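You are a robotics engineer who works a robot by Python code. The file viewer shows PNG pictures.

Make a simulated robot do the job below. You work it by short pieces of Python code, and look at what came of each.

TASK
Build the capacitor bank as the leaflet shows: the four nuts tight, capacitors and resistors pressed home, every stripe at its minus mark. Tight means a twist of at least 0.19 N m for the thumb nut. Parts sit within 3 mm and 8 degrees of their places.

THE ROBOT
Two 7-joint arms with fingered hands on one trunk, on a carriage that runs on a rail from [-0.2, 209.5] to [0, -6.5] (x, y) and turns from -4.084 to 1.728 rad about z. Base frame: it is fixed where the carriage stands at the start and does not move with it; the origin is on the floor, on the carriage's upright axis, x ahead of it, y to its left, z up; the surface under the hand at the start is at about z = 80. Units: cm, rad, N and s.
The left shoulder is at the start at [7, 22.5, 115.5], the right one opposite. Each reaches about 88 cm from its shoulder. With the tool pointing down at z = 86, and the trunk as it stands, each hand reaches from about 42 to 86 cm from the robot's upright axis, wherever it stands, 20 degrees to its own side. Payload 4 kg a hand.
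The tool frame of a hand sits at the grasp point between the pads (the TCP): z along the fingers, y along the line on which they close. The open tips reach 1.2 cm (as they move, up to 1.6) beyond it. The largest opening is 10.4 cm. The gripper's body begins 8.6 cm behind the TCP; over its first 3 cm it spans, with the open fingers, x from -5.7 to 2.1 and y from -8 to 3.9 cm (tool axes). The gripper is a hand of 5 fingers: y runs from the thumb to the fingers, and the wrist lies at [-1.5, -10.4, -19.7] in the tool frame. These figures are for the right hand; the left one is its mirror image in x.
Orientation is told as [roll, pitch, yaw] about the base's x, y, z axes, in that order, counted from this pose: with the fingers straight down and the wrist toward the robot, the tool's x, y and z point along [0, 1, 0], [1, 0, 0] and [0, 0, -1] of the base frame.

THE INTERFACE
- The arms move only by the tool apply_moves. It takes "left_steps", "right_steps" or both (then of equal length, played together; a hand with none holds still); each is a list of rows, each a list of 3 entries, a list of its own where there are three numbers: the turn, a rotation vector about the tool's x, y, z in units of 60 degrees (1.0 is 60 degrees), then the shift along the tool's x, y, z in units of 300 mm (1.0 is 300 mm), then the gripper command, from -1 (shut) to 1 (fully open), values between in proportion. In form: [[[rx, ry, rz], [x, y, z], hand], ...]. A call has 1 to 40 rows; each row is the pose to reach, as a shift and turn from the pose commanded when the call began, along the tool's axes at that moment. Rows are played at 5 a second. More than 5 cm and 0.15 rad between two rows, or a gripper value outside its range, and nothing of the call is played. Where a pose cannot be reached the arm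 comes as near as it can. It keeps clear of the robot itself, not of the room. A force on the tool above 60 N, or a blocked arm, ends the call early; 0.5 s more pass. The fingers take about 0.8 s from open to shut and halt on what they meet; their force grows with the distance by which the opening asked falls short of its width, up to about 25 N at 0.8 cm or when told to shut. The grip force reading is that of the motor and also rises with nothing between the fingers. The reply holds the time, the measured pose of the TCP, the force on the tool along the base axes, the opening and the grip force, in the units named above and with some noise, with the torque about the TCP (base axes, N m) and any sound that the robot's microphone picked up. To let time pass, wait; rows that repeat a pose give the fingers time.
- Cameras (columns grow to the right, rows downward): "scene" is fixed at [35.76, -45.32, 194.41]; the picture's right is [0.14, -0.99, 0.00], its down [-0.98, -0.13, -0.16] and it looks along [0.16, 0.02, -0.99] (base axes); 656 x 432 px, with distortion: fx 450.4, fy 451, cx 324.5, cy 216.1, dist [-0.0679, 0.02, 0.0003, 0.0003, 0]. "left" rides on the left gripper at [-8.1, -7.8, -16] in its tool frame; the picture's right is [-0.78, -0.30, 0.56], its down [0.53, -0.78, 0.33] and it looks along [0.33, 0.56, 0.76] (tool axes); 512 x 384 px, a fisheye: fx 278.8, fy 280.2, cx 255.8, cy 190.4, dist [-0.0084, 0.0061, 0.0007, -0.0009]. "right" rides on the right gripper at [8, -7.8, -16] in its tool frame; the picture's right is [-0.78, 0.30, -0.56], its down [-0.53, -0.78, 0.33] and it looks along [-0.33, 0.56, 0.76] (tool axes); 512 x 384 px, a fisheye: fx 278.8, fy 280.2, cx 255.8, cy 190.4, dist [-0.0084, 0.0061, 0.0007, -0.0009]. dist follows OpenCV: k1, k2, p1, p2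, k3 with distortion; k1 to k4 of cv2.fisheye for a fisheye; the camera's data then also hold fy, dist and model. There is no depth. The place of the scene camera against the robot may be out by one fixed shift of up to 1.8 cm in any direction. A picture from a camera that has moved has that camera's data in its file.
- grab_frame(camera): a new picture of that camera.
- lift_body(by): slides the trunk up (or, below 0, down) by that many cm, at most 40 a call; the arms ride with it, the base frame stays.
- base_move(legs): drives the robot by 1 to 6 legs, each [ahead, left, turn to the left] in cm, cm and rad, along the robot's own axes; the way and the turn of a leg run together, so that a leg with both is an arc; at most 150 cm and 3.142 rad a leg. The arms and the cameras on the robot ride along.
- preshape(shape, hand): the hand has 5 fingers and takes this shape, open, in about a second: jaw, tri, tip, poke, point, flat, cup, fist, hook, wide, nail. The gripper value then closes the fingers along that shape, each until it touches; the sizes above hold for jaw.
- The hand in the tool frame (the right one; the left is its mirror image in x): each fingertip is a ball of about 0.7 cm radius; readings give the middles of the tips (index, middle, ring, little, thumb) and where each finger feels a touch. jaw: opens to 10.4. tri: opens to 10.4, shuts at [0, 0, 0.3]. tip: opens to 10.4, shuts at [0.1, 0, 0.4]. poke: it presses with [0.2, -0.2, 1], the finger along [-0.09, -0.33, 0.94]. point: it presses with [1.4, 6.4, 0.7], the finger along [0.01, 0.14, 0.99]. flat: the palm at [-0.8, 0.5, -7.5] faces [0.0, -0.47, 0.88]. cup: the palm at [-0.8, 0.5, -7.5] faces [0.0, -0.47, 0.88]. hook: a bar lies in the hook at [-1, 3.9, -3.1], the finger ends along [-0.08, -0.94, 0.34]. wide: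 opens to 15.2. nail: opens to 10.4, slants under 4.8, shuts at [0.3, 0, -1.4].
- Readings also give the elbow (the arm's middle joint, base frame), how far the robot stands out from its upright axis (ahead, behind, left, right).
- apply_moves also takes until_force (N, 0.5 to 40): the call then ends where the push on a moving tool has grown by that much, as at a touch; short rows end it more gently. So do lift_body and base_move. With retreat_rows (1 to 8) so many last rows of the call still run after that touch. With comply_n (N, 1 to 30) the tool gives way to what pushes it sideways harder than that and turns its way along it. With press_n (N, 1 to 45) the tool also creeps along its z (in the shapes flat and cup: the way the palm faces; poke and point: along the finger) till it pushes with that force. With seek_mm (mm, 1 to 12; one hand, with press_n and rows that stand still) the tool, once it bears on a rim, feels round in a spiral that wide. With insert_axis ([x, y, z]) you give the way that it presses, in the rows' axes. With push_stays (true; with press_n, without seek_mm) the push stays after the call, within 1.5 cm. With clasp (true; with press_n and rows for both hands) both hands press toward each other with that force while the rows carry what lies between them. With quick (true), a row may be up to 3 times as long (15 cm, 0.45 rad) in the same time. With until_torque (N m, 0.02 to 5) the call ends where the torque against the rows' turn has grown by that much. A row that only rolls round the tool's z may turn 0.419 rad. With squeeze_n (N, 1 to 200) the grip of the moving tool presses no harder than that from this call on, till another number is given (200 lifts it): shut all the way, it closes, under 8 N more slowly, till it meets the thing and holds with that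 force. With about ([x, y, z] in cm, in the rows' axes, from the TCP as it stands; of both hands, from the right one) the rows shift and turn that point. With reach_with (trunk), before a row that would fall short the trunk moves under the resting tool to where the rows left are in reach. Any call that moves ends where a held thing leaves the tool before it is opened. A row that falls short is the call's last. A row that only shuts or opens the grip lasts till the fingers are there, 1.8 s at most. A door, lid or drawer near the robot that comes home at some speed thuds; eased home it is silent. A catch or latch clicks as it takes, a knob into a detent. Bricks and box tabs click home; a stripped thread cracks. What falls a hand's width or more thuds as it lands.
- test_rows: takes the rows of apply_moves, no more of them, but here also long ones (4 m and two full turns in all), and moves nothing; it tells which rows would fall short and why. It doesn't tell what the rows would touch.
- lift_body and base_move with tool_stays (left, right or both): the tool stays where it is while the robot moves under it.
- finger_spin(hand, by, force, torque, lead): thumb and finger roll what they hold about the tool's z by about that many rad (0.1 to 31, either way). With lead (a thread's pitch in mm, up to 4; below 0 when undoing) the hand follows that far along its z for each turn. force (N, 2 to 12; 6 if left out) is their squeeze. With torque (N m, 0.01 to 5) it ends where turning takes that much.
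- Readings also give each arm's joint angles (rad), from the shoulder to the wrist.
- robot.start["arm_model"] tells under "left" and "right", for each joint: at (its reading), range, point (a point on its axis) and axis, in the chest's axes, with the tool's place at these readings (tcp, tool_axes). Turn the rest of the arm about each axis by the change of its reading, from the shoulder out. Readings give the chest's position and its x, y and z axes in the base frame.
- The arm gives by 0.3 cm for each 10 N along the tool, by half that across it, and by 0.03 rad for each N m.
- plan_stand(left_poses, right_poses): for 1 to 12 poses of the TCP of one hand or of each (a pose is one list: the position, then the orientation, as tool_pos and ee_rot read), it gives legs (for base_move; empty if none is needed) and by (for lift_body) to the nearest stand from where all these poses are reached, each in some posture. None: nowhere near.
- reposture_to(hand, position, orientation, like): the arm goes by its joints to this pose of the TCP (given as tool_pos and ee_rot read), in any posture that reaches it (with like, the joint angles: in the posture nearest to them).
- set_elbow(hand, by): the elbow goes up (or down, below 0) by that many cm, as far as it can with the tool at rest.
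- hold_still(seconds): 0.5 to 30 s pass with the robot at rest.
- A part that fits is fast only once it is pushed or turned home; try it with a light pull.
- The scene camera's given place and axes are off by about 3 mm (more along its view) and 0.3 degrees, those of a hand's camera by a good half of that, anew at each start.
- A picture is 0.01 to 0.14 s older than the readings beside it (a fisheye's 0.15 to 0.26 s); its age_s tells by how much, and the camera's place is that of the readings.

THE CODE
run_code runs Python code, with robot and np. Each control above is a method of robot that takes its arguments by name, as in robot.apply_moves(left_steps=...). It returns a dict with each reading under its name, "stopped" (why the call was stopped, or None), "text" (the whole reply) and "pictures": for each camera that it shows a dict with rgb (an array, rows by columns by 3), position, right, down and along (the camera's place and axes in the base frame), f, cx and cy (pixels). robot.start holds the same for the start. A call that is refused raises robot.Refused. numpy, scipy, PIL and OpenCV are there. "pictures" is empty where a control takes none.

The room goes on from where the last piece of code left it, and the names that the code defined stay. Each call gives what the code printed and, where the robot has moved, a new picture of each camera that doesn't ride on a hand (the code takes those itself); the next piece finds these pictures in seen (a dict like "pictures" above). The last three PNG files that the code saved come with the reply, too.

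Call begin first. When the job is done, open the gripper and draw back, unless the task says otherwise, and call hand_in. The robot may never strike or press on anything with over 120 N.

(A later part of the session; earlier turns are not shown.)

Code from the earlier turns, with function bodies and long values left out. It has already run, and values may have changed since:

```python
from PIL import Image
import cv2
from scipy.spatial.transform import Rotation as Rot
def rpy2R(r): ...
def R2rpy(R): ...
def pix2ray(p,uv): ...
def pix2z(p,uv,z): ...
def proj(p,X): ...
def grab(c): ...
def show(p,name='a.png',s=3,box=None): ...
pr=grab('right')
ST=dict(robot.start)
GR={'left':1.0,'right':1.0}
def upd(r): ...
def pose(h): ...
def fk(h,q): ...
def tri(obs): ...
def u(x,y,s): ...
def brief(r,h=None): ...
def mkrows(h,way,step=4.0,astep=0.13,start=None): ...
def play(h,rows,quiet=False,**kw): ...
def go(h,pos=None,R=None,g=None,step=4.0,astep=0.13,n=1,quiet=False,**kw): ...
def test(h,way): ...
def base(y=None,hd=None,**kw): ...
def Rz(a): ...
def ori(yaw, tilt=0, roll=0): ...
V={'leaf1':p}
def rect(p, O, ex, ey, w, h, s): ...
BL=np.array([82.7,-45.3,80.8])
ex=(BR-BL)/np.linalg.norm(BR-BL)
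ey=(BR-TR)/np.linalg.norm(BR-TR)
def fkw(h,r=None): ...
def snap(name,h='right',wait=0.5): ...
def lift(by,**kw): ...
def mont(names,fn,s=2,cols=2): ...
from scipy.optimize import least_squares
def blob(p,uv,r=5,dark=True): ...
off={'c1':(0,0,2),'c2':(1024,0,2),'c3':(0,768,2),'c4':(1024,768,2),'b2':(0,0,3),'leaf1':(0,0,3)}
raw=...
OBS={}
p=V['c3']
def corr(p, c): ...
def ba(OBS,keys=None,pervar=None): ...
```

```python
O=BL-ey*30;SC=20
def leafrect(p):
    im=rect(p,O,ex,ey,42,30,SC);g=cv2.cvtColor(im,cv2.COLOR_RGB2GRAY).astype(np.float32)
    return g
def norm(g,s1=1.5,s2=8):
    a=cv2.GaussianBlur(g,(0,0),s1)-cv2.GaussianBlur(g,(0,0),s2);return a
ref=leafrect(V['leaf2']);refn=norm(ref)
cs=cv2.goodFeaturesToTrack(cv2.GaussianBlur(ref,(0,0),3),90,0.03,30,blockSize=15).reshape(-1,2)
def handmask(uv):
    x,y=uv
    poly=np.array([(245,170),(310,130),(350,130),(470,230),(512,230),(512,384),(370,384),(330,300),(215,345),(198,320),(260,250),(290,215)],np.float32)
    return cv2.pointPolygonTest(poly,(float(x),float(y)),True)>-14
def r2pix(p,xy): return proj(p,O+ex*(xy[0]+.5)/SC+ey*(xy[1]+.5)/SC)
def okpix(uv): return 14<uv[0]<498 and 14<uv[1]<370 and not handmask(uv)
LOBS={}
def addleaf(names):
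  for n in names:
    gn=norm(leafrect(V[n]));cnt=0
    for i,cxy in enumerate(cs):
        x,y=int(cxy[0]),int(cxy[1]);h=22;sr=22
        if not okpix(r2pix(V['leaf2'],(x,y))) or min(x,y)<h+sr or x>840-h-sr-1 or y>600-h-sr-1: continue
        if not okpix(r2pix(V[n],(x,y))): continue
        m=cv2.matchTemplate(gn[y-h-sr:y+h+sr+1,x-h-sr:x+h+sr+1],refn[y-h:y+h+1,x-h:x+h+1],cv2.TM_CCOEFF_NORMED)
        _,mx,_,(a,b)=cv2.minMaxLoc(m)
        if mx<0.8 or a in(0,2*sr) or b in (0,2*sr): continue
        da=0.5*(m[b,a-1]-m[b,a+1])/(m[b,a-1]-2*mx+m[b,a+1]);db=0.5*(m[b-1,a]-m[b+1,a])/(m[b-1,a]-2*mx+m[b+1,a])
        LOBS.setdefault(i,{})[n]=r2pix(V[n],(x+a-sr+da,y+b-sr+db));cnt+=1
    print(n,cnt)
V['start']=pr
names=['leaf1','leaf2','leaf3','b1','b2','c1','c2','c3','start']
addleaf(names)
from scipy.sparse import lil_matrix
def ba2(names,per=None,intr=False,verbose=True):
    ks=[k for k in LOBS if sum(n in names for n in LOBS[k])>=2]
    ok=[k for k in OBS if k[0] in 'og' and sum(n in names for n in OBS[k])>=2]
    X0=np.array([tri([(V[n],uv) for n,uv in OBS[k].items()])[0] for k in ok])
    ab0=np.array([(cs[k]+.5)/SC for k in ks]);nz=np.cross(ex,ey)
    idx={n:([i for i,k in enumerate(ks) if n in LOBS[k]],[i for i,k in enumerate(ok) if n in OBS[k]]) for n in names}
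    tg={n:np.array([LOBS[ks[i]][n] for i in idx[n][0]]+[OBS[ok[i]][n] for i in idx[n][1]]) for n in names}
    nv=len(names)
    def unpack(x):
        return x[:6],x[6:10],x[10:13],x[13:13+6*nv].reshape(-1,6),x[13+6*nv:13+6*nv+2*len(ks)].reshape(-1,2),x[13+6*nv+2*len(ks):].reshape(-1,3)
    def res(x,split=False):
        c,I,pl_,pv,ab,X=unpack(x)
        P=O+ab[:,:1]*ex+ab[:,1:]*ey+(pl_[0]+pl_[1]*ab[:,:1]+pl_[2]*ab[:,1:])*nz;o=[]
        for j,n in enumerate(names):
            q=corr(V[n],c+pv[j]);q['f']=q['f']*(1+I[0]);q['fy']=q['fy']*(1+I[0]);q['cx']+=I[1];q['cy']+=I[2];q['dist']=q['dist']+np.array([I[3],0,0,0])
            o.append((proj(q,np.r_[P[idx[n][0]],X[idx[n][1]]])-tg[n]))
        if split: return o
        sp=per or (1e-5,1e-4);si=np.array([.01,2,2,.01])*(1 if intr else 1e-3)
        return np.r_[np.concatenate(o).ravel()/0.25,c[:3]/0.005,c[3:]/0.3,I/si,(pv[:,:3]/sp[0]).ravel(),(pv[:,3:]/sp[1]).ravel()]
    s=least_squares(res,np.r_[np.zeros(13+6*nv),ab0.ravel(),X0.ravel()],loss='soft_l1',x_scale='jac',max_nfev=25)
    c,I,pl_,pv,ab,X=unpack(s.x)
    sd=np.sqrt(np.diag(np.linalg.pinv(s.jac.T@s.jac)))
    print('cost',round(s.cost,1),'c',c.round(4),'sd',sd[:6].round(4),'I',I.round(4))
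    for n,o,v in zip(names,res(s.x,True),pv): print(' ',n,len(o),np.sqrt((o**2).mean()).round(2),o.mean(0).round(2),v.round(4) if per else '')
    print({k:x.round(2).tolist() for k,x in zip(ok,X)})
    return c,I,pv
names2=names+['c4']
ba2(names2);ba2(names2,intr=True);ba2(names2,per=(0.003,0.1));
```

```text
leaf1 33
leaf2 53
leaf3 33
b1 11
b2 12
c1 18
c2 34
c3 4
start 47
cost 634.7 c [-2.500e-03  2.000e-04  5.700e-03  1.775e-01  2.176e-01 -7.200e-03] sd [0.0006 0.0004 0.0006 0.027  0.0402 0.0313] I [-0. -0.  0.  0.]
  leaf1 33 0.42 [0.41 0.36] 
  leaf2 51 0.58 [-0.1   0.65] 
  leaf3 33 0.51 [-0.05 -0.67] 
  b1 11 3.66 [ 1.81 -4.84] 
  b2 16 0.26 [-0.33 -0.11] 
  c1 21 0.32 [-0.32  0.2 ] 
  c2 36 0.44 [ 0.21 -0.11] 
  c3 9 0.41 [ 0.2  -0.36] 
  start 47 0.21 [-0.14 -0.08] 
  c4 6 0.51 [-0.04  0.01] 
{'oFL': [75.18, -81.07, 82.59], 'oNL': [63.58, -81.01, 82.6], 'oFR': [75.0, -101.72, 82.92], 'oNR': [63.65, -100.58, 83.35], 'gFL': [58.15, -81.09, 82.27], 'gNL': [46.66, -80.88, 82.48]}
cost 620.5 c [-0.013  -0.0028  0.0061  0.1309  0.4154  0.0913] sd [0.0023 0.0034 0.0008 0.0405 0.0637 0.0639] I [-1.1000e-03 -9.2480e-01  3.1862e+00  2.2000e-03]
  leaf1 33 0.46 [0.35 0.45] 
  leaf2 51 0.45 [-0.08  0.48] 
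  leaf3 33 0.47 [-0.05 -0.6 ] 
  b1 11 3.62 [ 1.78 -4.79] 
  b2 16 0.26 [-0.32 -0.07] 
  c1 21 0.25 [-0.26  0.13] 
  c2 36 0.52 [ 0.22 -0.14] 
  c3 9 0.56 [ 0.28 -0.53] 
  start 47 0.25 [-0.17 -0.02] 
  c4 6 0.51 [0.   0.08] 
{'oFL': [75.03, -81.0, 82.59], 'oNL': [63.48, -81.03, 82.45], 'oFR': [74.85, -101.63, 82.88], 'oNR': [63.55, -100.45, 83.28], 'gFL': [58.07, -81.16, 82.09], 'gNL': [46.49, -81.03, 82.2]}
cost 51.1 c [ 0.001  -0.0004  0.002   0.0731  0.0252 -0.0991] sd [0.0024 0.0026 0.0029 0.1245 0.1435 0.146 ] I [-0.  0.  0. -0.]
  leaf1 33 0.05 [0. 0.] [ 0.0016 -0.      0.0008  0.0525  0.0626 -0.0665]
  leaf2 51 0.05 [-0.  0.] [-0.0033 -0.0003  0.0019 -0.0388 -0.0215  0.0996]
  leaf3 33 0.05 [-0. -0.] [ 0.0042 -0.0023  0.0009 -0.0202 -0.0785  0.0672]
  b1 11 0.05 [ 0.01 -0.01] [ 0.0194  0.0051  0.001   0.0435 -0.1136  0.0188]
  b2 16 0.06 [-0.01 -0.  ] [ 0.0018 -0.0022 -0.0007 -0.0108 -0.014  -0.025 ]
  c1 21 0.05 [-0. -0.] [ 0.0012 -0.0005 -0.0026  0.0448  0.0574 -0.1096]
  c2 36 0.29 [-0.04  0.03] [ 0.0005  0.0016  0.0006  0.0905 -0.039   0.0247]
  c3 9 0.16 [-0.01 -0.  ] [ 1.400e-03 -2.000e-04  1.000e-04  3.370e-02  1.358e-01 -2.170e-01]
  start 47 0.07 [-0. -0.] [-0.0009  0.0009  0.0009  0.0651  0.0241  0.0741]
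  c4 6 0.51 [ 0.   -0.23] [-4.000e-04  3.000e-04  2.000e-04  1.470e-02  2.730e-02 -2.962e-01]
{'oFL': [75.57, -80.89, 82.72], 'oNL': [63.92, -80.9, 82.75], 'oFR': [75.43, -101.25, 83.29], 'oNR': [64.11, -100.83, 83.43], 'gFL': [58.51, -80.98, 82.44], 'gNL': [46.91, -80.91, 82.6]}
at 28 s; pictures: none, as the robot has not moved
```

```python
cal=[('d1',[62,-64,96],ori(-0.6,0.3)),('d2',[70,-60,95],ori(-0.3,0.3)),('d3',[68,-68,95],ori(-0.9,0.5)),('d4',[66,-52,96],ori(0.2,0.1,0.2)),('d5',[62,-64,96],ori(-0.6,0.3)),('d6',[70,-56,98],ori(-0.9,0.5,0.45)),('d7',[66,-66,98],ori(0.0,0.5,-0.35)),('d8',[72,-60,93],ori(-0.4,0.0,0.0)),('d9',[60,-50,98],ori(-0.5,0.6,0.0))]
for nm,ps,R in cal:
    t=test('right',[(ps,R)])['text']
    if t.startswith('every'):
        go('right',ps,R,quiet=True);snap(nm,wait=1.0);print(nm,ST['right_tool_pos'],ST['right_joint angles'])
    else: print(nm,t)
nn=[c[0] for c in cal if c[0] in V]
addleaf(nn)
nn=nn+['b2','c1','c2','c3']
ba2(nn);ba2(nn,per=(0.002,0.1));
```

```text
d1 [62.06, -63.85, 96.16] [0.175, 2.384, -1.105, 1.726, 0.768, -0.234, 1.922]
d2 [69.86, -60.04, 94.7] [-0.002, 2.26, -0.934, 1.515, 0.737, -0.002, 1.801]
d3 [68.08, -67.9, 95.22] [0.077, 2.152, -0.866, 1.557, 0.698, -0.707, 2.033]
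d4 [66.0, -52.1, 96.29] [-0.152, 2.335, -0.981, 1.367, 0.623, 0.777, 1.845]
d5 [62.09, -63.94, 95.76] [0.206, 2.365, -1.1, 1.724, 0.831, -0.262, 1.831]
d6 [69.95, -56.18, 97.87] [0.66, 2.063, -1.051, 1.84, 0.393, -0.74, 2.208]
d7 [66.15, -65.8, 98.29] [0.613, 2.204, -1.218, 1.606, -0.009, -0.129, 1.845]
d8 [71.87, -60.08, 92.69] [-0.595, 2.402, -0.908, 1.19, 0.541, 0.456, 2.512]
d9 [59.91, -49.9, 98.18] [0.422, 2.386, -1.023, 2.271, 0.209, -0.866, 2.271]
d1 37
d2 39
d3 24
d4 22
d5 35
d6 50
d7 49
d8 34
d9 50
cost 786.0 c [ 0.0029  0.0022  0.0055  0.0281  0.2241 -0.1723] sd [0.0008 0.0005 0.0004 0.0245 0.0269 0.0151] I [-0. -0.  0. -0.]
  d1 37 0.3 [-0.2  0.3] 
  d2 39 0.22 [-0.23 -0.16] 
  d3 24 1.27 [ 0.45 -1.67] 
  d4 22 0.3 [-0.19 -0.13] 
  d5 35 0.87 [-0.75 -0.93] 
  d6 50 0.25 [0.12 0.26] 
  d7 49 0.27 [-0.12  0.31] 
  d8 34 0.15 [-0.04  0.03] 
  d9 50 0.65 [ 0.7  -0.55] 
  b2 16 0.13 [-0.03 -0.12] 
  c1 20 0.28 [-0.02  0.37] 
  c2 36 0.5 [0.59 0.22] 
  c3 9 0.27 [-0.07 -0.  ] 
{'oFL': [75.53, -81.12, 82.54], 'oNL': [63.82, -81.13, 82.49], 'oFR': [75.54, -102.37, 82.61], 'oNR': [63.91, -100.27, 83.93], 'gFL': [58.33, -81.3, 81.99]}
cost 27.8 c [-4.000e-04  1.000e-04  5.100e-03  2.622e-01  2.140e-01 -1.167e-01] sd [0.0018 0.002  0.0025 0.0983 0.1023 0.1185] I [-0.  0.  0. -0.]
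  d1 37 0.04 [-0.  0.] [-0.0005 -0.0001 -0.0002  0.0003  0.0702 -0.0674]
  d2 39 0.05 [-0.  0.] [ 0.0002 -0.0006 -0.0001 -0.0474  0.0199  0.0283]
  d3 24 0.04 [ 0. -0.] [ 4.000e-04 -1.000e-04  3.000e-04  4.510e-02 -1.318e-01 -1.060e-02]
  d4 22 0.04 [0. 0.] [-0.0003 -0.0002 -0.0004  0.0435  0.0122  0.0794]
  d5 35 0.04 [-0. -0.] [ 1.000e-04 -1.400e-03  7.000e-04 -4.030e-02 -5.560e-02 -1.222e-01]
  d6 50 0.06 [0. 0.] [ 0.0002  0.0004  0.0003  0.0433 -0.0011  0.0049]
  d7 49 0.05 [-0.  0.] [-0.0014 -0.0002 -0.0006 -0.1081  0.0189  0.0685]
  d8 34 0.04 [-0.  0.] [-0.0003 -0.0004 -0.0004 -0.0287  0.0345  0.0385]
  d9 50 0.05 [ 0. -0.] [ 0.0008  0.0014  0.0016  0.0703 -0.043  -0.0547]
  b2 16 0.05 [-0. -0.] [ 0.0002  0.0001  0.0002 -0.0328 -0.0443  0.0589]
  c1 20 0.04 [0. 0.] [-0.0005  0.0002 -0.0018  0.0082  0.0418 -0.0191]
  c2 36 0.1 [-0.02  0.  ] [0.     0.0003 0.0002 0.0185 0.0515 0.0208]
  c3 9 0.28 [ 0.01 -0.1 ] [ 0.0009  0.0005  0.0006  0.0308  0.0042 -0.0738]
{'oFL': [75.34, -81.22, 82.58], 'oNL': [63.63, -81.15, 82.63], 'oFR': [75.25, -102.14, 82.8], 'oNR': [63.75, -100.05, 84.2], 'gFL': [58.21, -81.22, 82.29]}
at 55 s; pictures: scene
```

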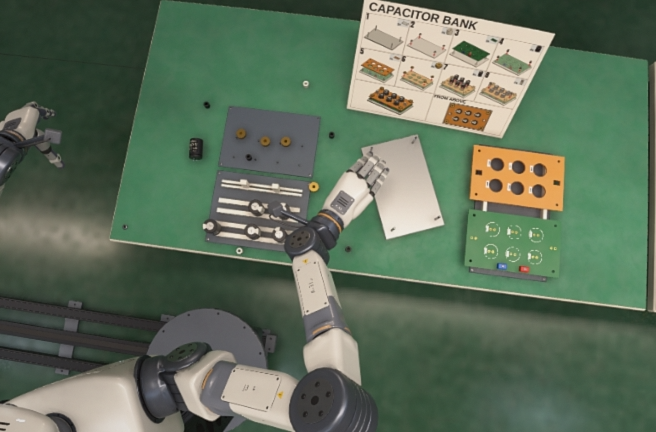

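```python
CC={'right':np.array([-0.0004,0.0001,0.0051,0.2,0.21,-0.13]),'left':np.zeros(6)}
def cam(n):
    p=V[n] if isinstance(n,str) else n
    return corr(p,CC[p.get('hand','right')])
go('right',[62,-45,100],ori(-0.3,0.1),quiet=True)
base(hd=0.0,tool_stays='right')
cal=[('e1',[74,-40,94],ori(-0.2,0.0)),('e2',[72,-26,94],ori(0.0,0.0)),('e3',[72,-14,94],ori(0.2,0.0)),('e4',[58,-24,96],ori(0.0,0.0)),('e5',[52,-38,96],ori(-0.3,0.0)),('e6',[52,-48,94],ori(0.3,0.0))]
for nm,ps,R in cal:
    t=test('right',[(ps,R)])['text']
    if t.startswith('every'):
        go('right',ps,R,quiet=True);snap(nm,wait=1.0);print(nm,ST['right_tool_pos'],ST['right_joint angles'],ST['right_elbow'])
    else: print(nm,t)
nn=[c[0] for c in cal if c[0] in V]
mont(nn[:2],'a.png',1.9);mont(nn[2:4],'b.png',1.9);mont(nn[4:],'c.png',1.9)
```

```text
t=60.7 stop=None | l [62.33, -12.21, 104.69] [0.0, 0.0, 0.003] F[0.6, -0.5, 0.1] T[0.0, -0.04, 0.0] w10.34 g0.0 | r [62.0, -45.14, 99.94] [0.0, -0.094, -0.3] F[1.4, 0.6, 0.1] T[0.01, 0.05, 0.0] w10.37 g0.1  
[0.19, -6.05, 0.006] [-0.05, -6.45, 107.55]
e1 [74.0, -40.03, 93.93] [-1.035, 2.562, 0.688, 1.147, 1.813, -0.75, 0.707] [33.04, -46.3, 120.99]
e2 right hand would fall short: row 2 (row 2: joint 1, 2 at its end (1 is at the shoulder); short by 2.5 cm and 0.035 rad; another posture of the arm reaches the last pose; with reach_with the robot looks for a place from which the rows are in reach)
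right fingertips at the last pose, as now bent (base frame): [[77.7, -25.3, 93.8], [77.8, -27.0, 93.7], [77.8, -28.7, 94.1], [77.6, -30.2, 96.0], [66.0, -26.0, 93.9]]
e3 right hand would fall short: row 2, 3, 4 (row 2: joint 1, 2 at its end (1 is at the shoulder); short by 3.4 cm and 0.052 rad; the last pose is in reach with the trunk moved by 5.0 cm; with reach_with the robot looks for a place from which the rows are in reach)
right fingertips at the last pose, as now bent (base frame): [[77.4, -12.2, 93.8], [77.8, -13.8, 93.7], [78.2, -15.5, 94.1], [78.3, -17.0, 96.0], [66.0, -15.1, 93.9]]
e4 [57.96, -23.89, 96.1] [-0.796, 2.477, 0.827, 1.913, 1.426, -0.915, 1.26] [27.87, -48.42, 125.69]
e5 [51.95, -37.97, 96.21] [-0.567, 2.103, 0.635, 2.101, 1.323, -1.112, 1.314] [18.34, -57.65, 122.34]
e6 [52.05, -48.09, 93.85] [-0.513, 1.74, 0.586, 1.84, 1.688, -0.951, 0.073] [12.28, -62.24, 112.34]
Traceback (most recent call last):
  File "code16", line 15, in <module>
    mont(nn[:2],'a.png',1.9);mont(nn[2:4],'b.png',1.9);mont(nn[4:],'c.png',1.9)
                                                       ~~~~^^^^^^^^^^^^^^^^^^^^
  File "code11", line 15, in mont
    w,h=ims[0].size;M=Image.new('RGB',(w*min(cols,len(ims)),h*((len(ims)+cols-1)//cols)))
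        ~~~^^^
IndexError: list index out of range
at 72 s; pictures: scene, a.png, b.png
```

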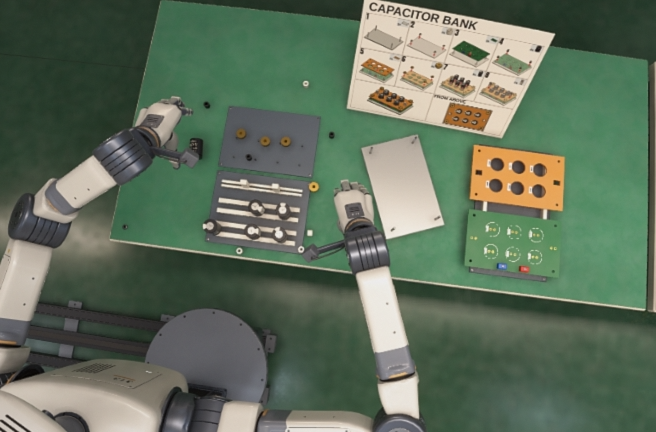

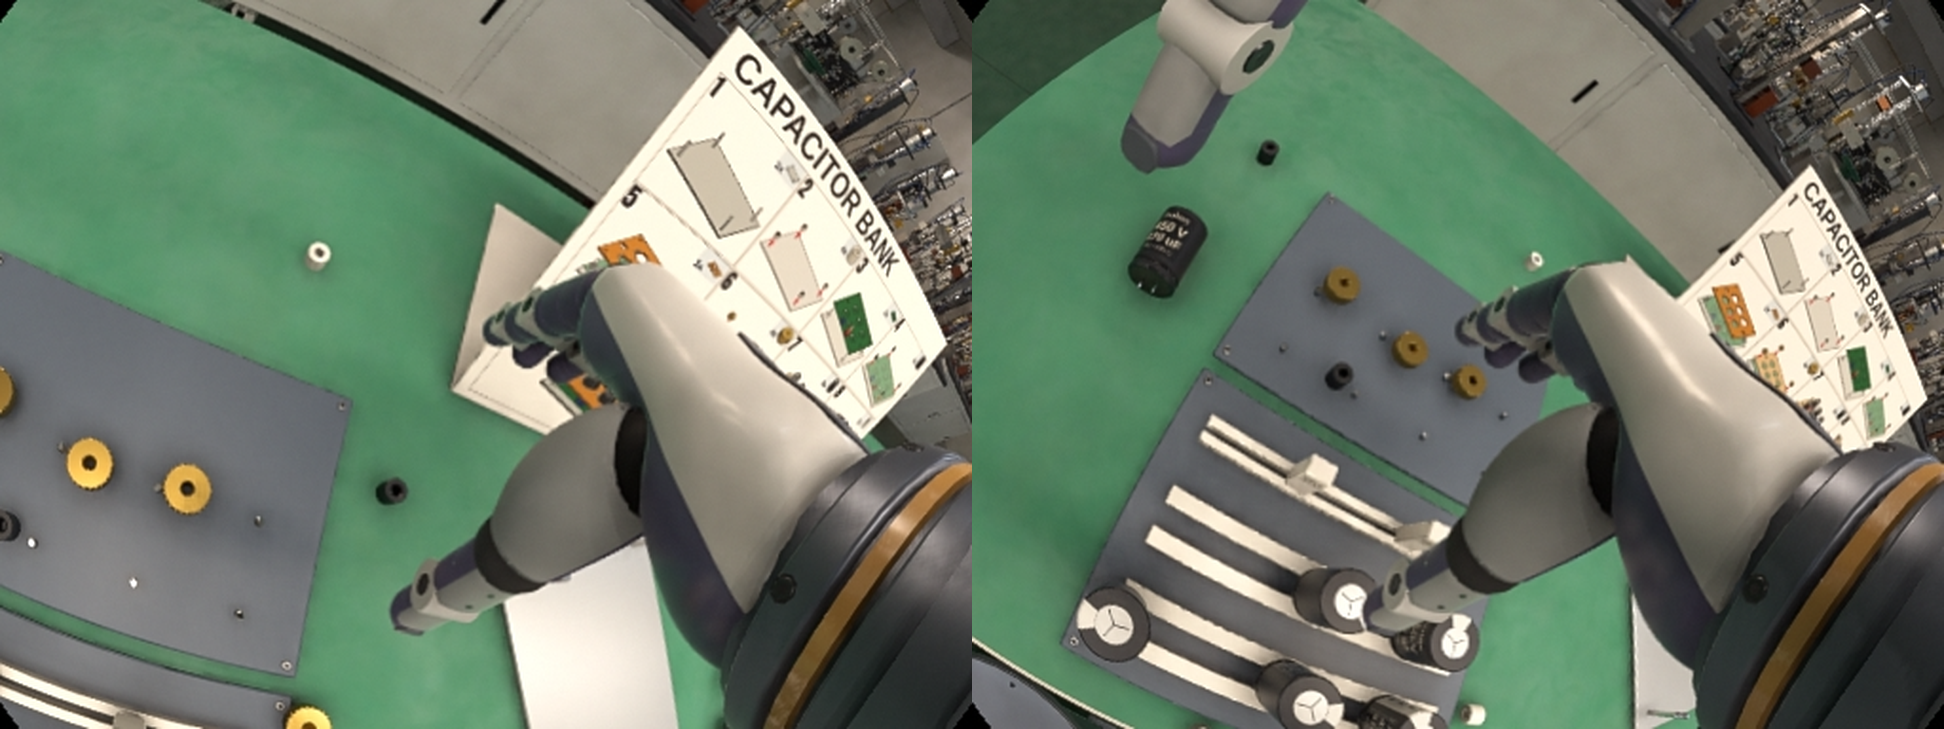

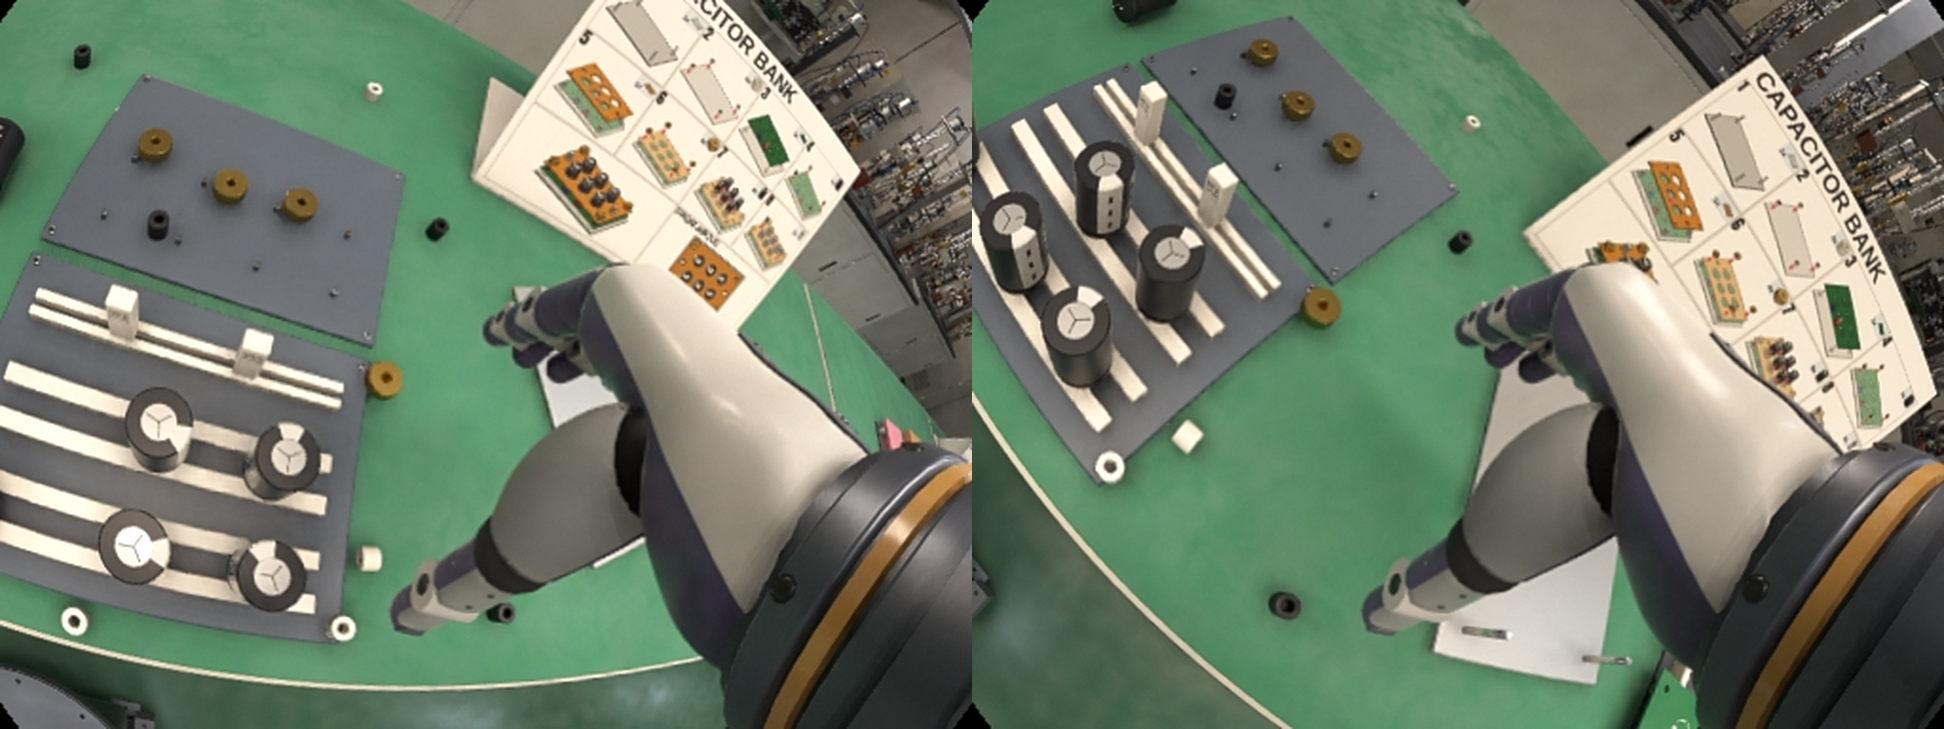

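```python
t=test('left',[([45,30,112],ori(0.3))])['text'];print(t)
if t.startswith('every'): go('left',[45,30,112],ori(0.3))
def T(d,s=1.9):
    return tri([(cam(n),u(x%972.5,y,s)) for n,(x,y) in d.items()])
P={}
for k,d in {'w1':{'e1':(319,252),'e4':(1537,259),'e5':(375,88),'e6':(1473,121)},
'w3':{'e5':(344,627),'e6':(1110,466)},
'w4':{'e5':(369,558),'e6':(1187,436),'e4':(1473,714)},
'k1':{'e4':(1270,146),'e5':(82,49)},
'k2':{'e1':(396,489),'e5':(440,225),'e6':(1465,238)},
'k3':{'e4':(1343,371),'e5':(158,218),'e6':(1226,90)},
'k4':{'e5':(506,613),'e6':(1288,606)},
'n1':{'e4':(1344,282),'e5':(155,141),'e6':(1264,48)},
'n2':{'e1':(90,463),'e4':(1412,347),'e5':(231,183),'e6':(1298,101)},
'n3':{'e1':(188,489),'e4':(1472,380),'e5':(301,202),'e6':(1347,145)},
'n4':{'e5':(386,378),'e6':(1323,305)},
'cA':{'e4':(1352,600),'e5':(158,420),'e6':(1104,164)},
'cB':{'e4':(1456,640),'e5':(288,456),'e6':(1171,254)},
'cC':{'e4':(1312,705),'e5':(135,546),'e6':(1012,217)},
'cD':{'e5':(272,577),'e6':(1077,320)},
'r1':{'e4':(1321,468),'e5':(122,296),'e6':(1154,91)},
'r2':{'e5':(257,339),'e6':(1223,172)}}.items():
    X,e=T(d);P[k]=X;print(k,X.round(2),e)
def top(n,cx,cy,z,w=8,s=60):
    # top view, up = +x, left = +y
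    return rect(cam(n),[cx+w/2,cy+w/2,z],[0,-1,0],[-1,0,0],w,w,s)
Image.fromarray(np.vstack([np.hstack([top('e5',47,-39,81,10,50),top('e6',47,-39,81,10,50),top('e4',67,-7,82,10,50)]),np.hstack([top('e1',72,-27,81,10,50),top('e5',50,-30,85.5,10,50),top('e6',46,-48,81,10,50)])])).save('a.png')
```

```text
every row is in reach
left fingertips at the last pose, as now bent (base frame): [[50.7, 31.1, 111.7], [50.3, 32.7, 111.6], [49.9, 34.4, 112.0], [49.2, 35.7, 113.9], [39.3, 28.2, 111.8]]
t=74.5 stop=None | l [44.89, 29.75, 112.18] [-0.001, 0.002, 0.298] F[-0.1, -0.9, -0.3] T[0.0, 0.01, 0.0] w10.38 g0.1  {"left joints allow a turn about the tool's z of": [2.094, -1.745]}
w1 [ 88.29 -33.65  81.18] [0.06, 0.06, 0.07, 0.06]
w3 [ 44.18 -38.73  81.57] [0.04, 0.04]
w4 [ 48.61 -40.23  80.88] [0.07, 0.06, 0.03]
k1 [78.87 -8.21 81.78] [0.04, 0.04]
k2 [ 75.   -42.36  81.38] [0.02, 0.09, 0.1]
k3 [ 66.07 -21.81  81.98] [0.09, 0.08, 0.04]
k4 [ 45.77 -50.48  81.31] [0.1, 0.1]
n1 [ 71.96 -18.91  82.11] [0.06, 0.1, 0.05]
n2 [ 70.64 -25.48  82.11] [0.05, 0.06, 0.06, 0.04]
n3 [ 71.26 -30.83  82.09] [0.03, 0.04, 0.1, 0.09]
n4 [ 60.46 -39.69  81.52] [0.1, 0.1]
cA [ 52.66 -26.43  86.37] [0.07, 0.11, 0.05]
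cB [ 52.68 -33.23  86.27] [0.13, 0.13, 0.03]
cC [ 46.73 -26.49  86.42] [0.03, 0.16, 0.14]
cD [ 46.65 -33.24  86.27] [0.15, 0.15]
r1 [ 58.52 -22.41  85.61] [0.0, 0.06, 0.06]
r2 [ 58.48 -30.31  85.8 ] [0.07, 0.07]
at 75 s; pictures: scene, a.png
```

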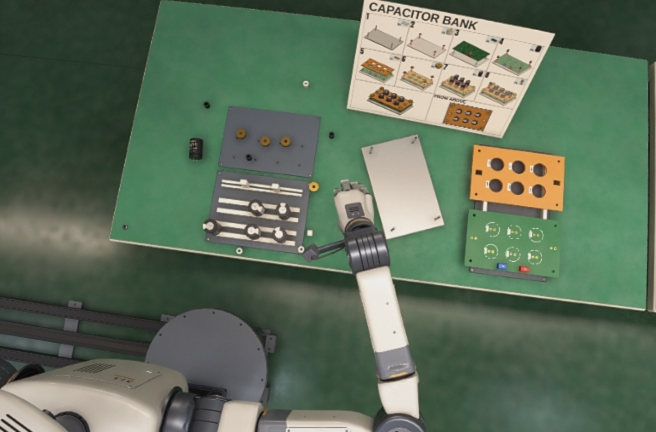

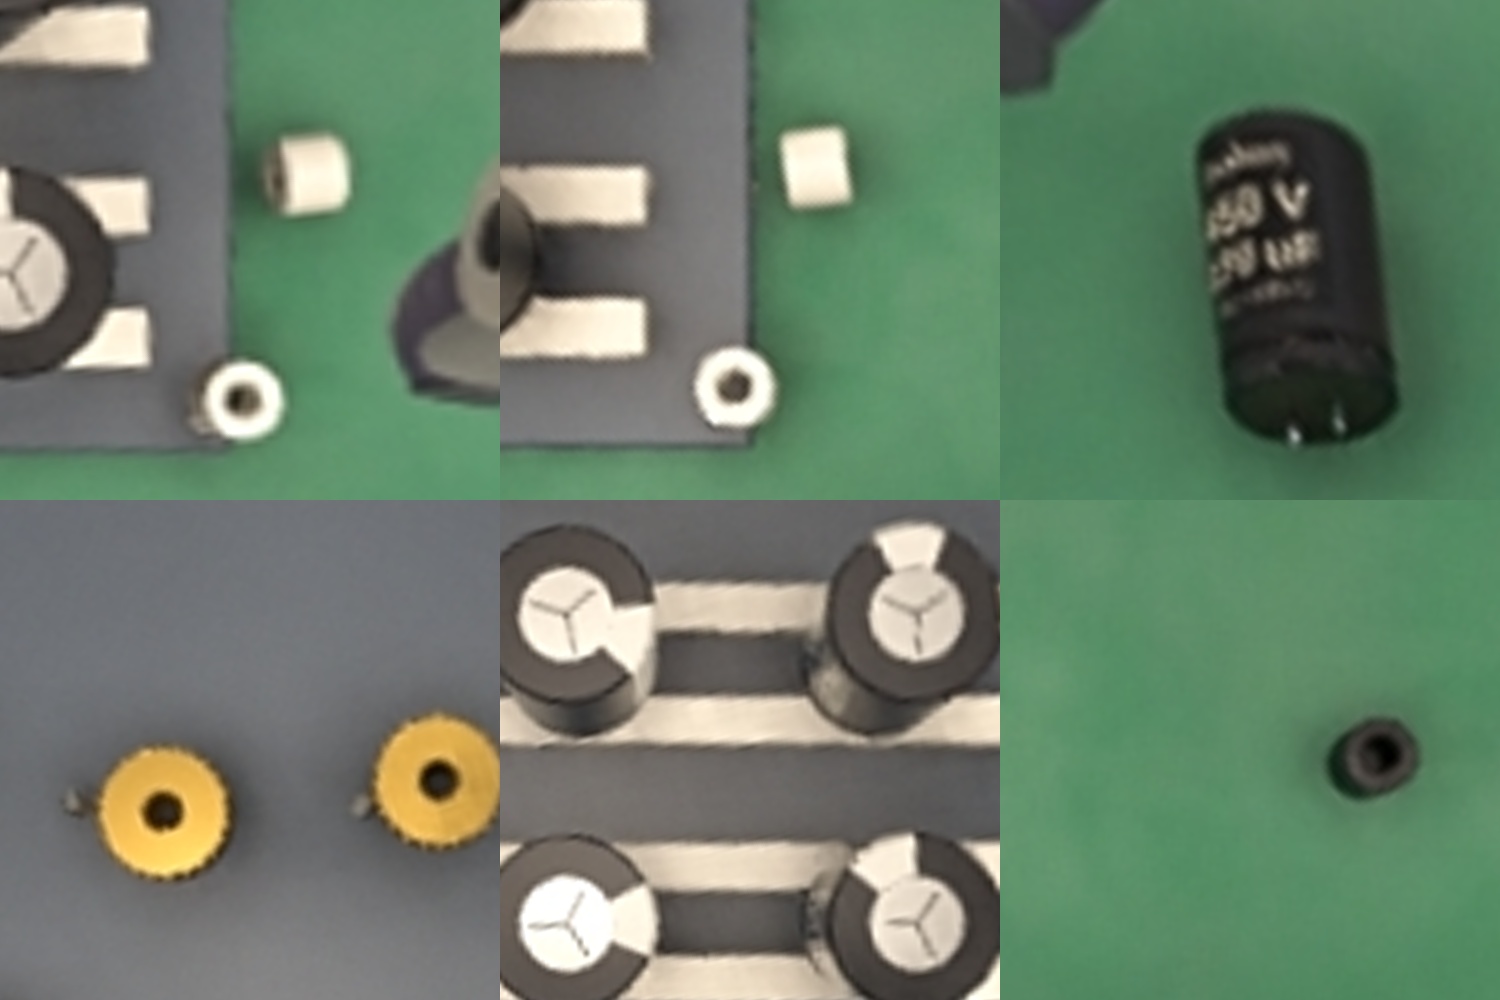

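```python
def shape(s,h='right'):
    r=upd(robot.preshape(shape=s,hand=h));GR[h]=1.0;print(s,r[h+'_gripper_width'],r[h+'_fingertips']);return r
def grip(g,h='right',n=2,quiet=False,**kw):
    r=play(h,[[[0,0,0],[0,0,0],float(g)]]*n,True,**kw)
    if not quiet: print('w',r[h+'_gripper_width'],'f',r[h+'_finger_force'],r[h+'_fingertips'],r[h+'_contact_force'],{k:v for k,v in r.items() if 'touch' in k or 'sound' in k})
    return r
def W(w,full=10.4): return 2*w/full-1
shape('tip');grip(W(3));snap('t1');grip(W(1.5));grip(-1);
shape('nail');grip(W(3));snap('t2');grip(W(1.5));grip(-1);
shape('tri');grip(W(3.3));snap('t3');
shape('jaw');grip(W(0.6));snap('t4');
mont(['t1','t2','t3','t4'],'a.png',1.7)
print(ST['text'])
```

```text
tip 9.85 [[-0.01, 5.74, 0.18], [-0.9, -0.27, -4.44], [-2.55, -0.77, -5.28], [-3.66, -0.86, -5.61], [-0.11, -5.89, 0.21]]
w 2.95 f 0.0 [[-0.01, 2.22, 0.31], [-0.89, -0.32, -4.66], [-2.45, -0.75, -5.6], [-3.66, -0.79, -6.21], [0.0, -2.34, 0.27]] [0.3, -0.2, 0.0] {}
w 1.41 f 0.1 [[-0.01, 1.38, 0.36], [-0.89, -0.32, -4.66], [-2.48, -0.61, -5.53], [-3.58, -0.83, -6.09], [0.04, -1.56, 0.31]] [0.5, -0.4, 0.5] {}
w 0.0 f 25.3 [[0.23, 0.45, 0.4], [-0.93, -0.41, -5.11], [-2.5, -0.74, -6.05], [-3.58, -0.74, -6.58], [-0.26, -0.11, 0.24]] [-0.6, -0.1, 0.4] {}
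nail 9.46 [[0.08, 5.46, 0.3], [-0.94, -0.37, -4.8], [-2.41, -0.75, -5.74], [-3.69, -0.74, -6.35], [-0.08, -5.32, 0.37]]
w 2.98 f 0.0 [[0.19, 2.25, -1.42], [-0.82, -0.37, -4.66], [-2.45, -0.83, -5.62], [-3.56, -0.81, -6.1], [0.19, -2.21, -1.5]] [-0.9, 0.0, -0.7] {}
w 1.52 f 0.0 [[0.41, 1.39, -1.48], [-0.82, -0.37, -4.66], [-2.49, -0.66, -5.61], [-3.73, -0.81, -6.16], [0.18, -1.57, -1.53]] [-0.2, 0.3, 0.6] {}
w 0.0 f 19.8 [[0.4, 0.48, -1.27], [-0.82, -0.37, -4.66], [-2.39, -0.71, -5.51], [-3.57, -0.78, -6.17], [0.26, -0.69, -1.37]] [-0.2, 0.6, -0.3] {}
tri 9.75 [[0.59, 5.44, 0.43], [-0.83, 5.42, 0.54], [-2.54, -0.77, -5.65], [-3.57, -0.78, -6.17], [0.04, -5.72, 0.24]]
w 3.31 f 0.0 [[0.95, 2.34, 0.4], [-0.93, 2.47, 0.38], [-2.51, -0.66, -5.5], [-3.57, -0.78, -6.17], [0.01, -2.39, 0.29]] [-0.5, -0.4, -0.4] {}
jaw 9.87 [[0.57, 5.44, 0.45], [-1.12, 5.81, 0.31], [-2.78, 5.0, 0.18], [-4.26, 4.81, -1.52], [-0.03, -5.8, 0.22]]
w 0.43 f 0.1 [[0.59, 0.94, 0.37], [-1.07, 0.89, 0.41], [-2.84, 1.05, 0.08], [-4.29, 1.36, -1.17], [0.02, -0.97, 0.25]] [-1.1, -0.1, 0.0] {}
time: 94.5
left_tool_pos: [44.87, 29.79, 112.2]
left_ee_rot: [-0.001, 0.002, 0.298]
left_contact_force: [0.2, 0.3, -0.2]
left_mean force: [-0.06, -0.07, -0.05]
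left_torque: [0.02, 0.0, -0.03]
left_gripper_width: 10.38
left_finger_force: 0.0
left_shape: jaw
left_fingertips: [[-0.54, 5.8, 0.27], [1.12, 5.91, 0.39], [2.8, 6.01, -0.1], [4.3, 5.78, -1.87], [0.07, -5.9, 0.21]]
left_joint angles: [1.951, 1.251, -1.166, 2.007, 1.44, -1.876, 0.946]
left_elbow: [18.32, 47.96, 112.55]
right_tool_pos: [52.05, -48.09, 93.85]
right_ee_rot: [0.0, -0.001, 0.301]
right_contact_force: [-0.2, -0.5, 0.2]
right_mean force: [0.24, -0.14, -0.12]
right_torque: [-0.04, 0.01, 0.0]
right_gripper_width: 0.42
right_finger_force: 0.0
right_shape: jaw
right_fingertips: [[0.61, 0.99, 0.34], [-1.08, 0.97, 0.34], [-2.84, 1.05, 0.08], [-4.29, 1.36, -1.17], [-0.1, -0.96, 0.29]]
right_joint angles: [-0.522, 1.738, 0.599, 1.838, 1.686, -0.956, 0.073]
right_elbow: [11.76, -62.2, 112.24]
trunk travel left (down, up): [-57.0, 37.0]
robot x, y, heading: [0.19, -6.05, 0.006]
stands out: [57.4, 22.8, 237.9, 62.6]
chest position: [-0.06, -6.4, 107.38]
chest axes: [[1.0, 0.003, 0.0], [-0.003, 1.0, 0.0], [0.0, 0.0, 1.0]]
at 95 s; pictures: scene, a.png
```

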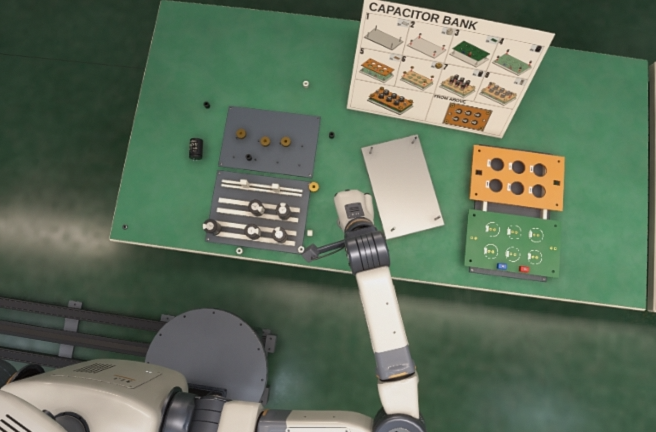

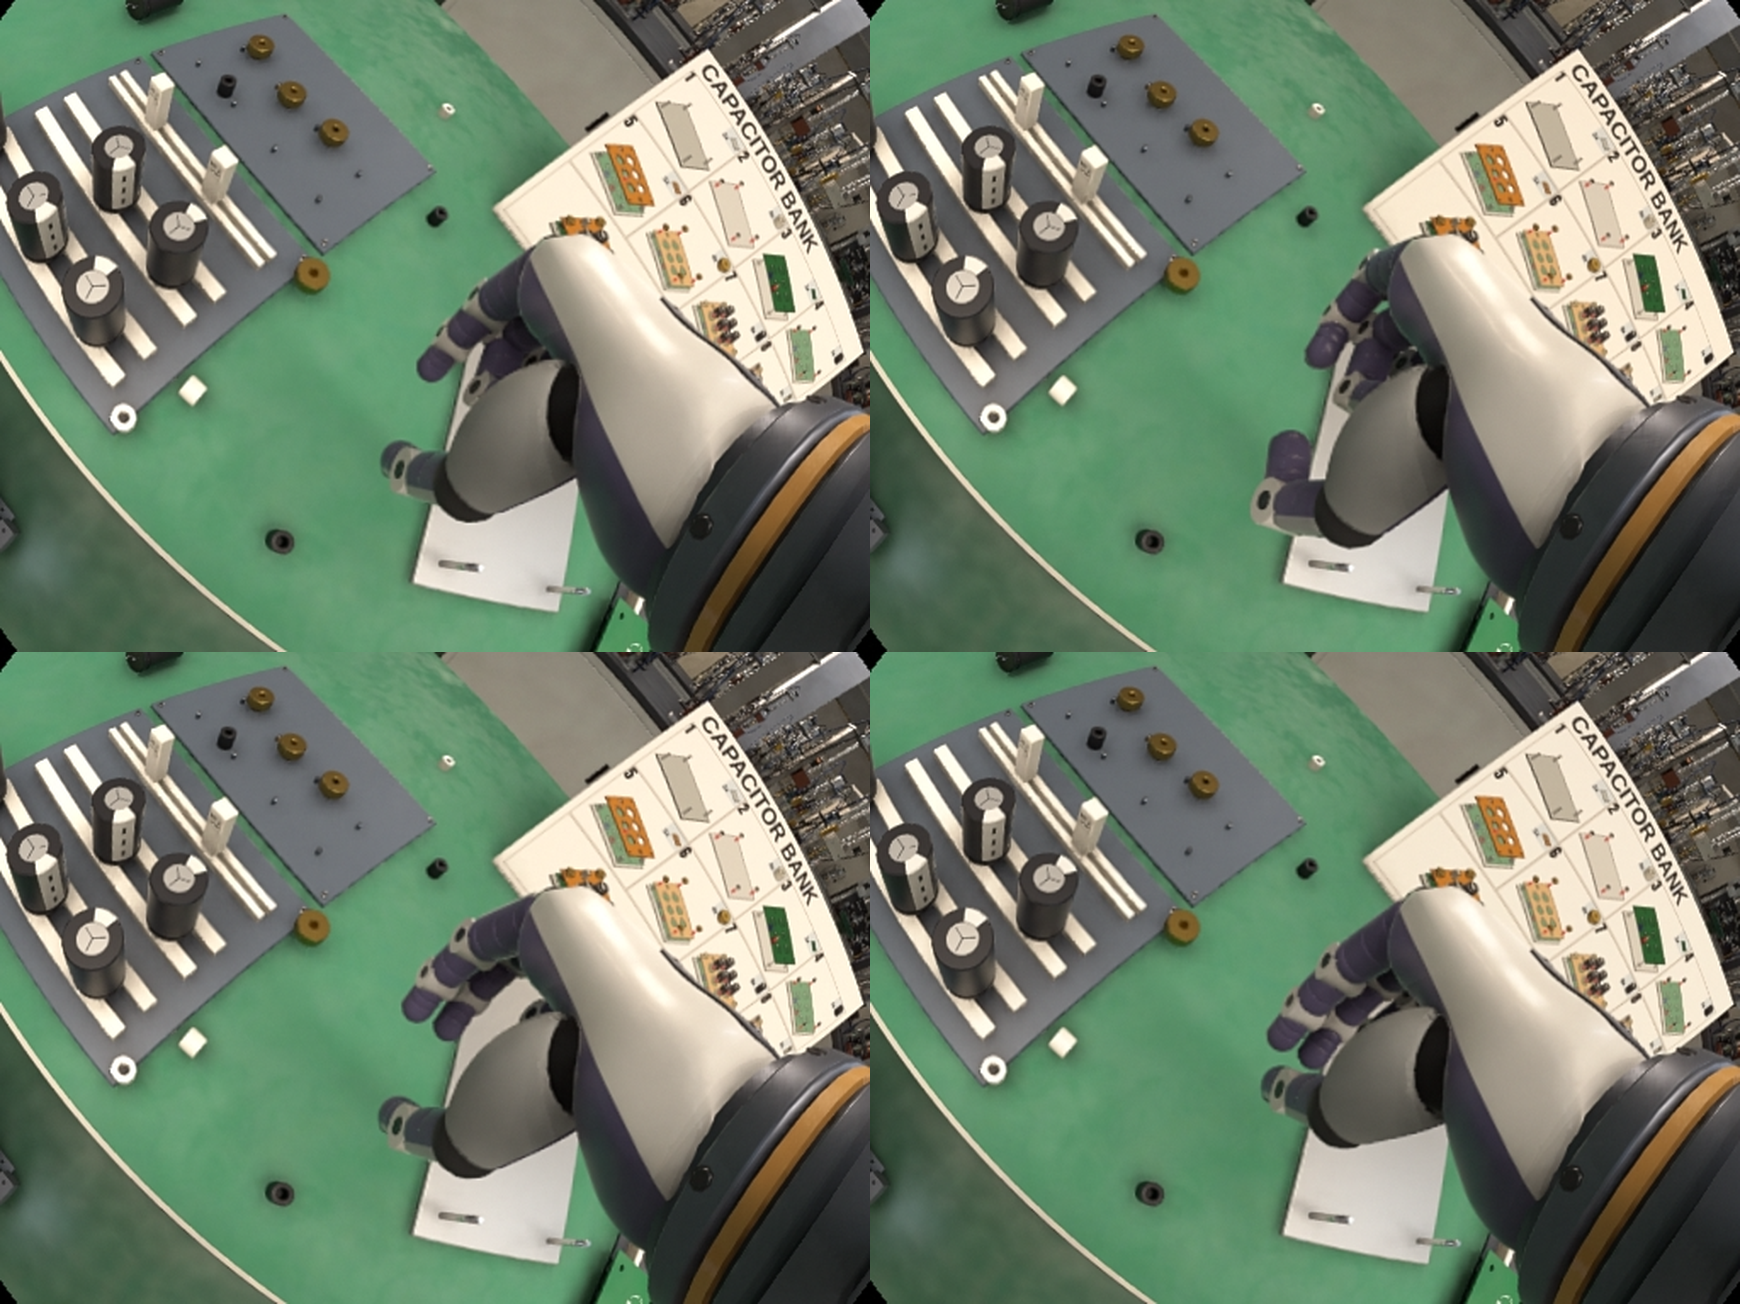

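```python
shape('tri');grip(W(2.8))
go('right',[54,-48,84],ori(0.0))
go('right',[54,-48,82],ori(0.0),step=1)
r=go('right',[54,-48,80.5],ori(0.0),step=0.1,until_force=2.5)
print(r['text'])
snap('t5');show(V['t5'],'a.png',5,(150,150,400,340))
print(ST['right_tool_pos'],ST['right_mean force'])
go('right',[54,-48,86],ori(0.0),step=1)
```

```text
tri 9.51 [[0.85, 5.81, 0.31], [-0.9, 5.55, 0.48], [-2.48, -0.85, -5.07], [-3.53, -0.92, -5.8], [0.05, -5.89, 0.24]]
w 2.98 f 0.0 [[0.83, 2.02, 0.44], [-0.88, 2.01, 0.4], [-2.55, -0.71, -5.48], [-3.65, -0.84, -6.1], [-0.05, -2.21, 0.35]] [0.9, 0.8, 0.6] {}
t=98.7 stop=None | r [53.83, -48.04, 83.99] [-0.003, 0.0, -0.004] F[-0.2, 0.0, 0.9] T[0.0, -0.01, 0.0] w2.93 g0.1  {"right joints allow a turn about the tool's z of": [2.618, -2.094]}
t=99.6 stop=None | r [54.14, -48.24, 82.03] [-0.003, 0.002, -0.002] F[-1.1, -0.2, 0.6] T[-0.06, 0.01, 0.02] w2.93 g0.1  {"right joints allow a turn about the tool's z of": [2.443, -0.175]}
t=102.4 stop=stopped in row 11 (right hand): the force on the tool changed by as much as was asked; the commanded pose now lies on the row's line, as far along as the tool got | r [53.92, -47.86, 81.33] [-0.003, 0.002, -0.002] F[0.0, 0.0, 1.8] T[0.0, 0.04, 0.02] w2.68 g0.1  {'right_touch': [None, None, None, None, [0.33, -2.5, 1.24]], "right joints allow a turn about the tool's z of": [2.443, -0.175], 'stopped in row 11 (right hand)': "the force on the tool changed by as much as was asked; the commanded pose now lies on the row's line, as far along as the tool got"}
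time: 102.4
left_tool_pos: [44.87, 29.69, 112.14]
left_ee_rot: [-0.001, 0.002, 0.298]
left_contact_force: [-0.8, -1.0, 0.0]
left_torque: [0.02, -0.01, 0.0]
left_gripper_width: 10.38
left_finger_force: 0.1
left_shape: jaw
left_fingertips: [[-0.54, 5.8, 0.27], [1.12, 5.91, 0.39], [2.8, 6.01, -0.1], [4.3, 5.78, -1.87], [0.07, -5.9, 0.21]]
left_joint angles: [1.951, 1.251, -1.166, 2.007, 1.44, -1.876, 0.946]
left_elbow: [18.32, 47.96, 112.55]
right_tool_pos: [53.92, -47.86, 81.33]
right_ee_rot: [-0.003, 0.002, -0.002]
right_contact_force: [0.0, 0.0, 1.8]
right_torque: [0.0, 0.04, 0.02]
right_gripper_width: 2.68
right_finger_force: 0.1
right_shape: tri
right_fingertips: [[0.83, 2.02, 0.44], [-0.88, 2.01, 0.4], [-2.55, -0.71, -5.48], [-3.65, -0.84, -6.1], [-0.05, -2.21, 0.35]]
right_touch: [-, -, -, -, [0.33, -2.5, 1.24]]
right_joint angles: [-0.812, 1.881, 0.457, 1.873, 1.178, -0.62, 0.799]
right_elbow: [16.35, -60.8, 113.99]
right joints allow a turn about the tool's z of: [2.443, -0.175]
trunk travel left (down, up): [-56.9, 37.1]
robot x, y, heading: [0.19, -6.05, 0.006]
stands out: [59.7, 22.8, 237.9, 62.0]
chest position: [-0.02, -6.33, 107.42]
chest axes: [[1.0, 0.0029, 0.0002], [-0.0029, 1.0, -0.0001], [-0.0002, 0.0001, 1.0]]
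stopped in row 11 (right hand): the force on the tool changed by as much as was asked; the commanded pose now lies on the row's line, as far along as the tool got
[53.93, -47.87, 81.28] [0.0, -0.1, 1.43]
t=104.2 stop=None | r [53.92, -48.04, 85.99] [0.003, 0.0, 0.006] F[0.3, 0.6, 1.0] T[0.0, 0.02, -0.02] w2.97 g0.2  {"right joints allow a turn about the tool's z of": [2.793, -2.618]}
at 104 s; pictures: scene, a.png
```

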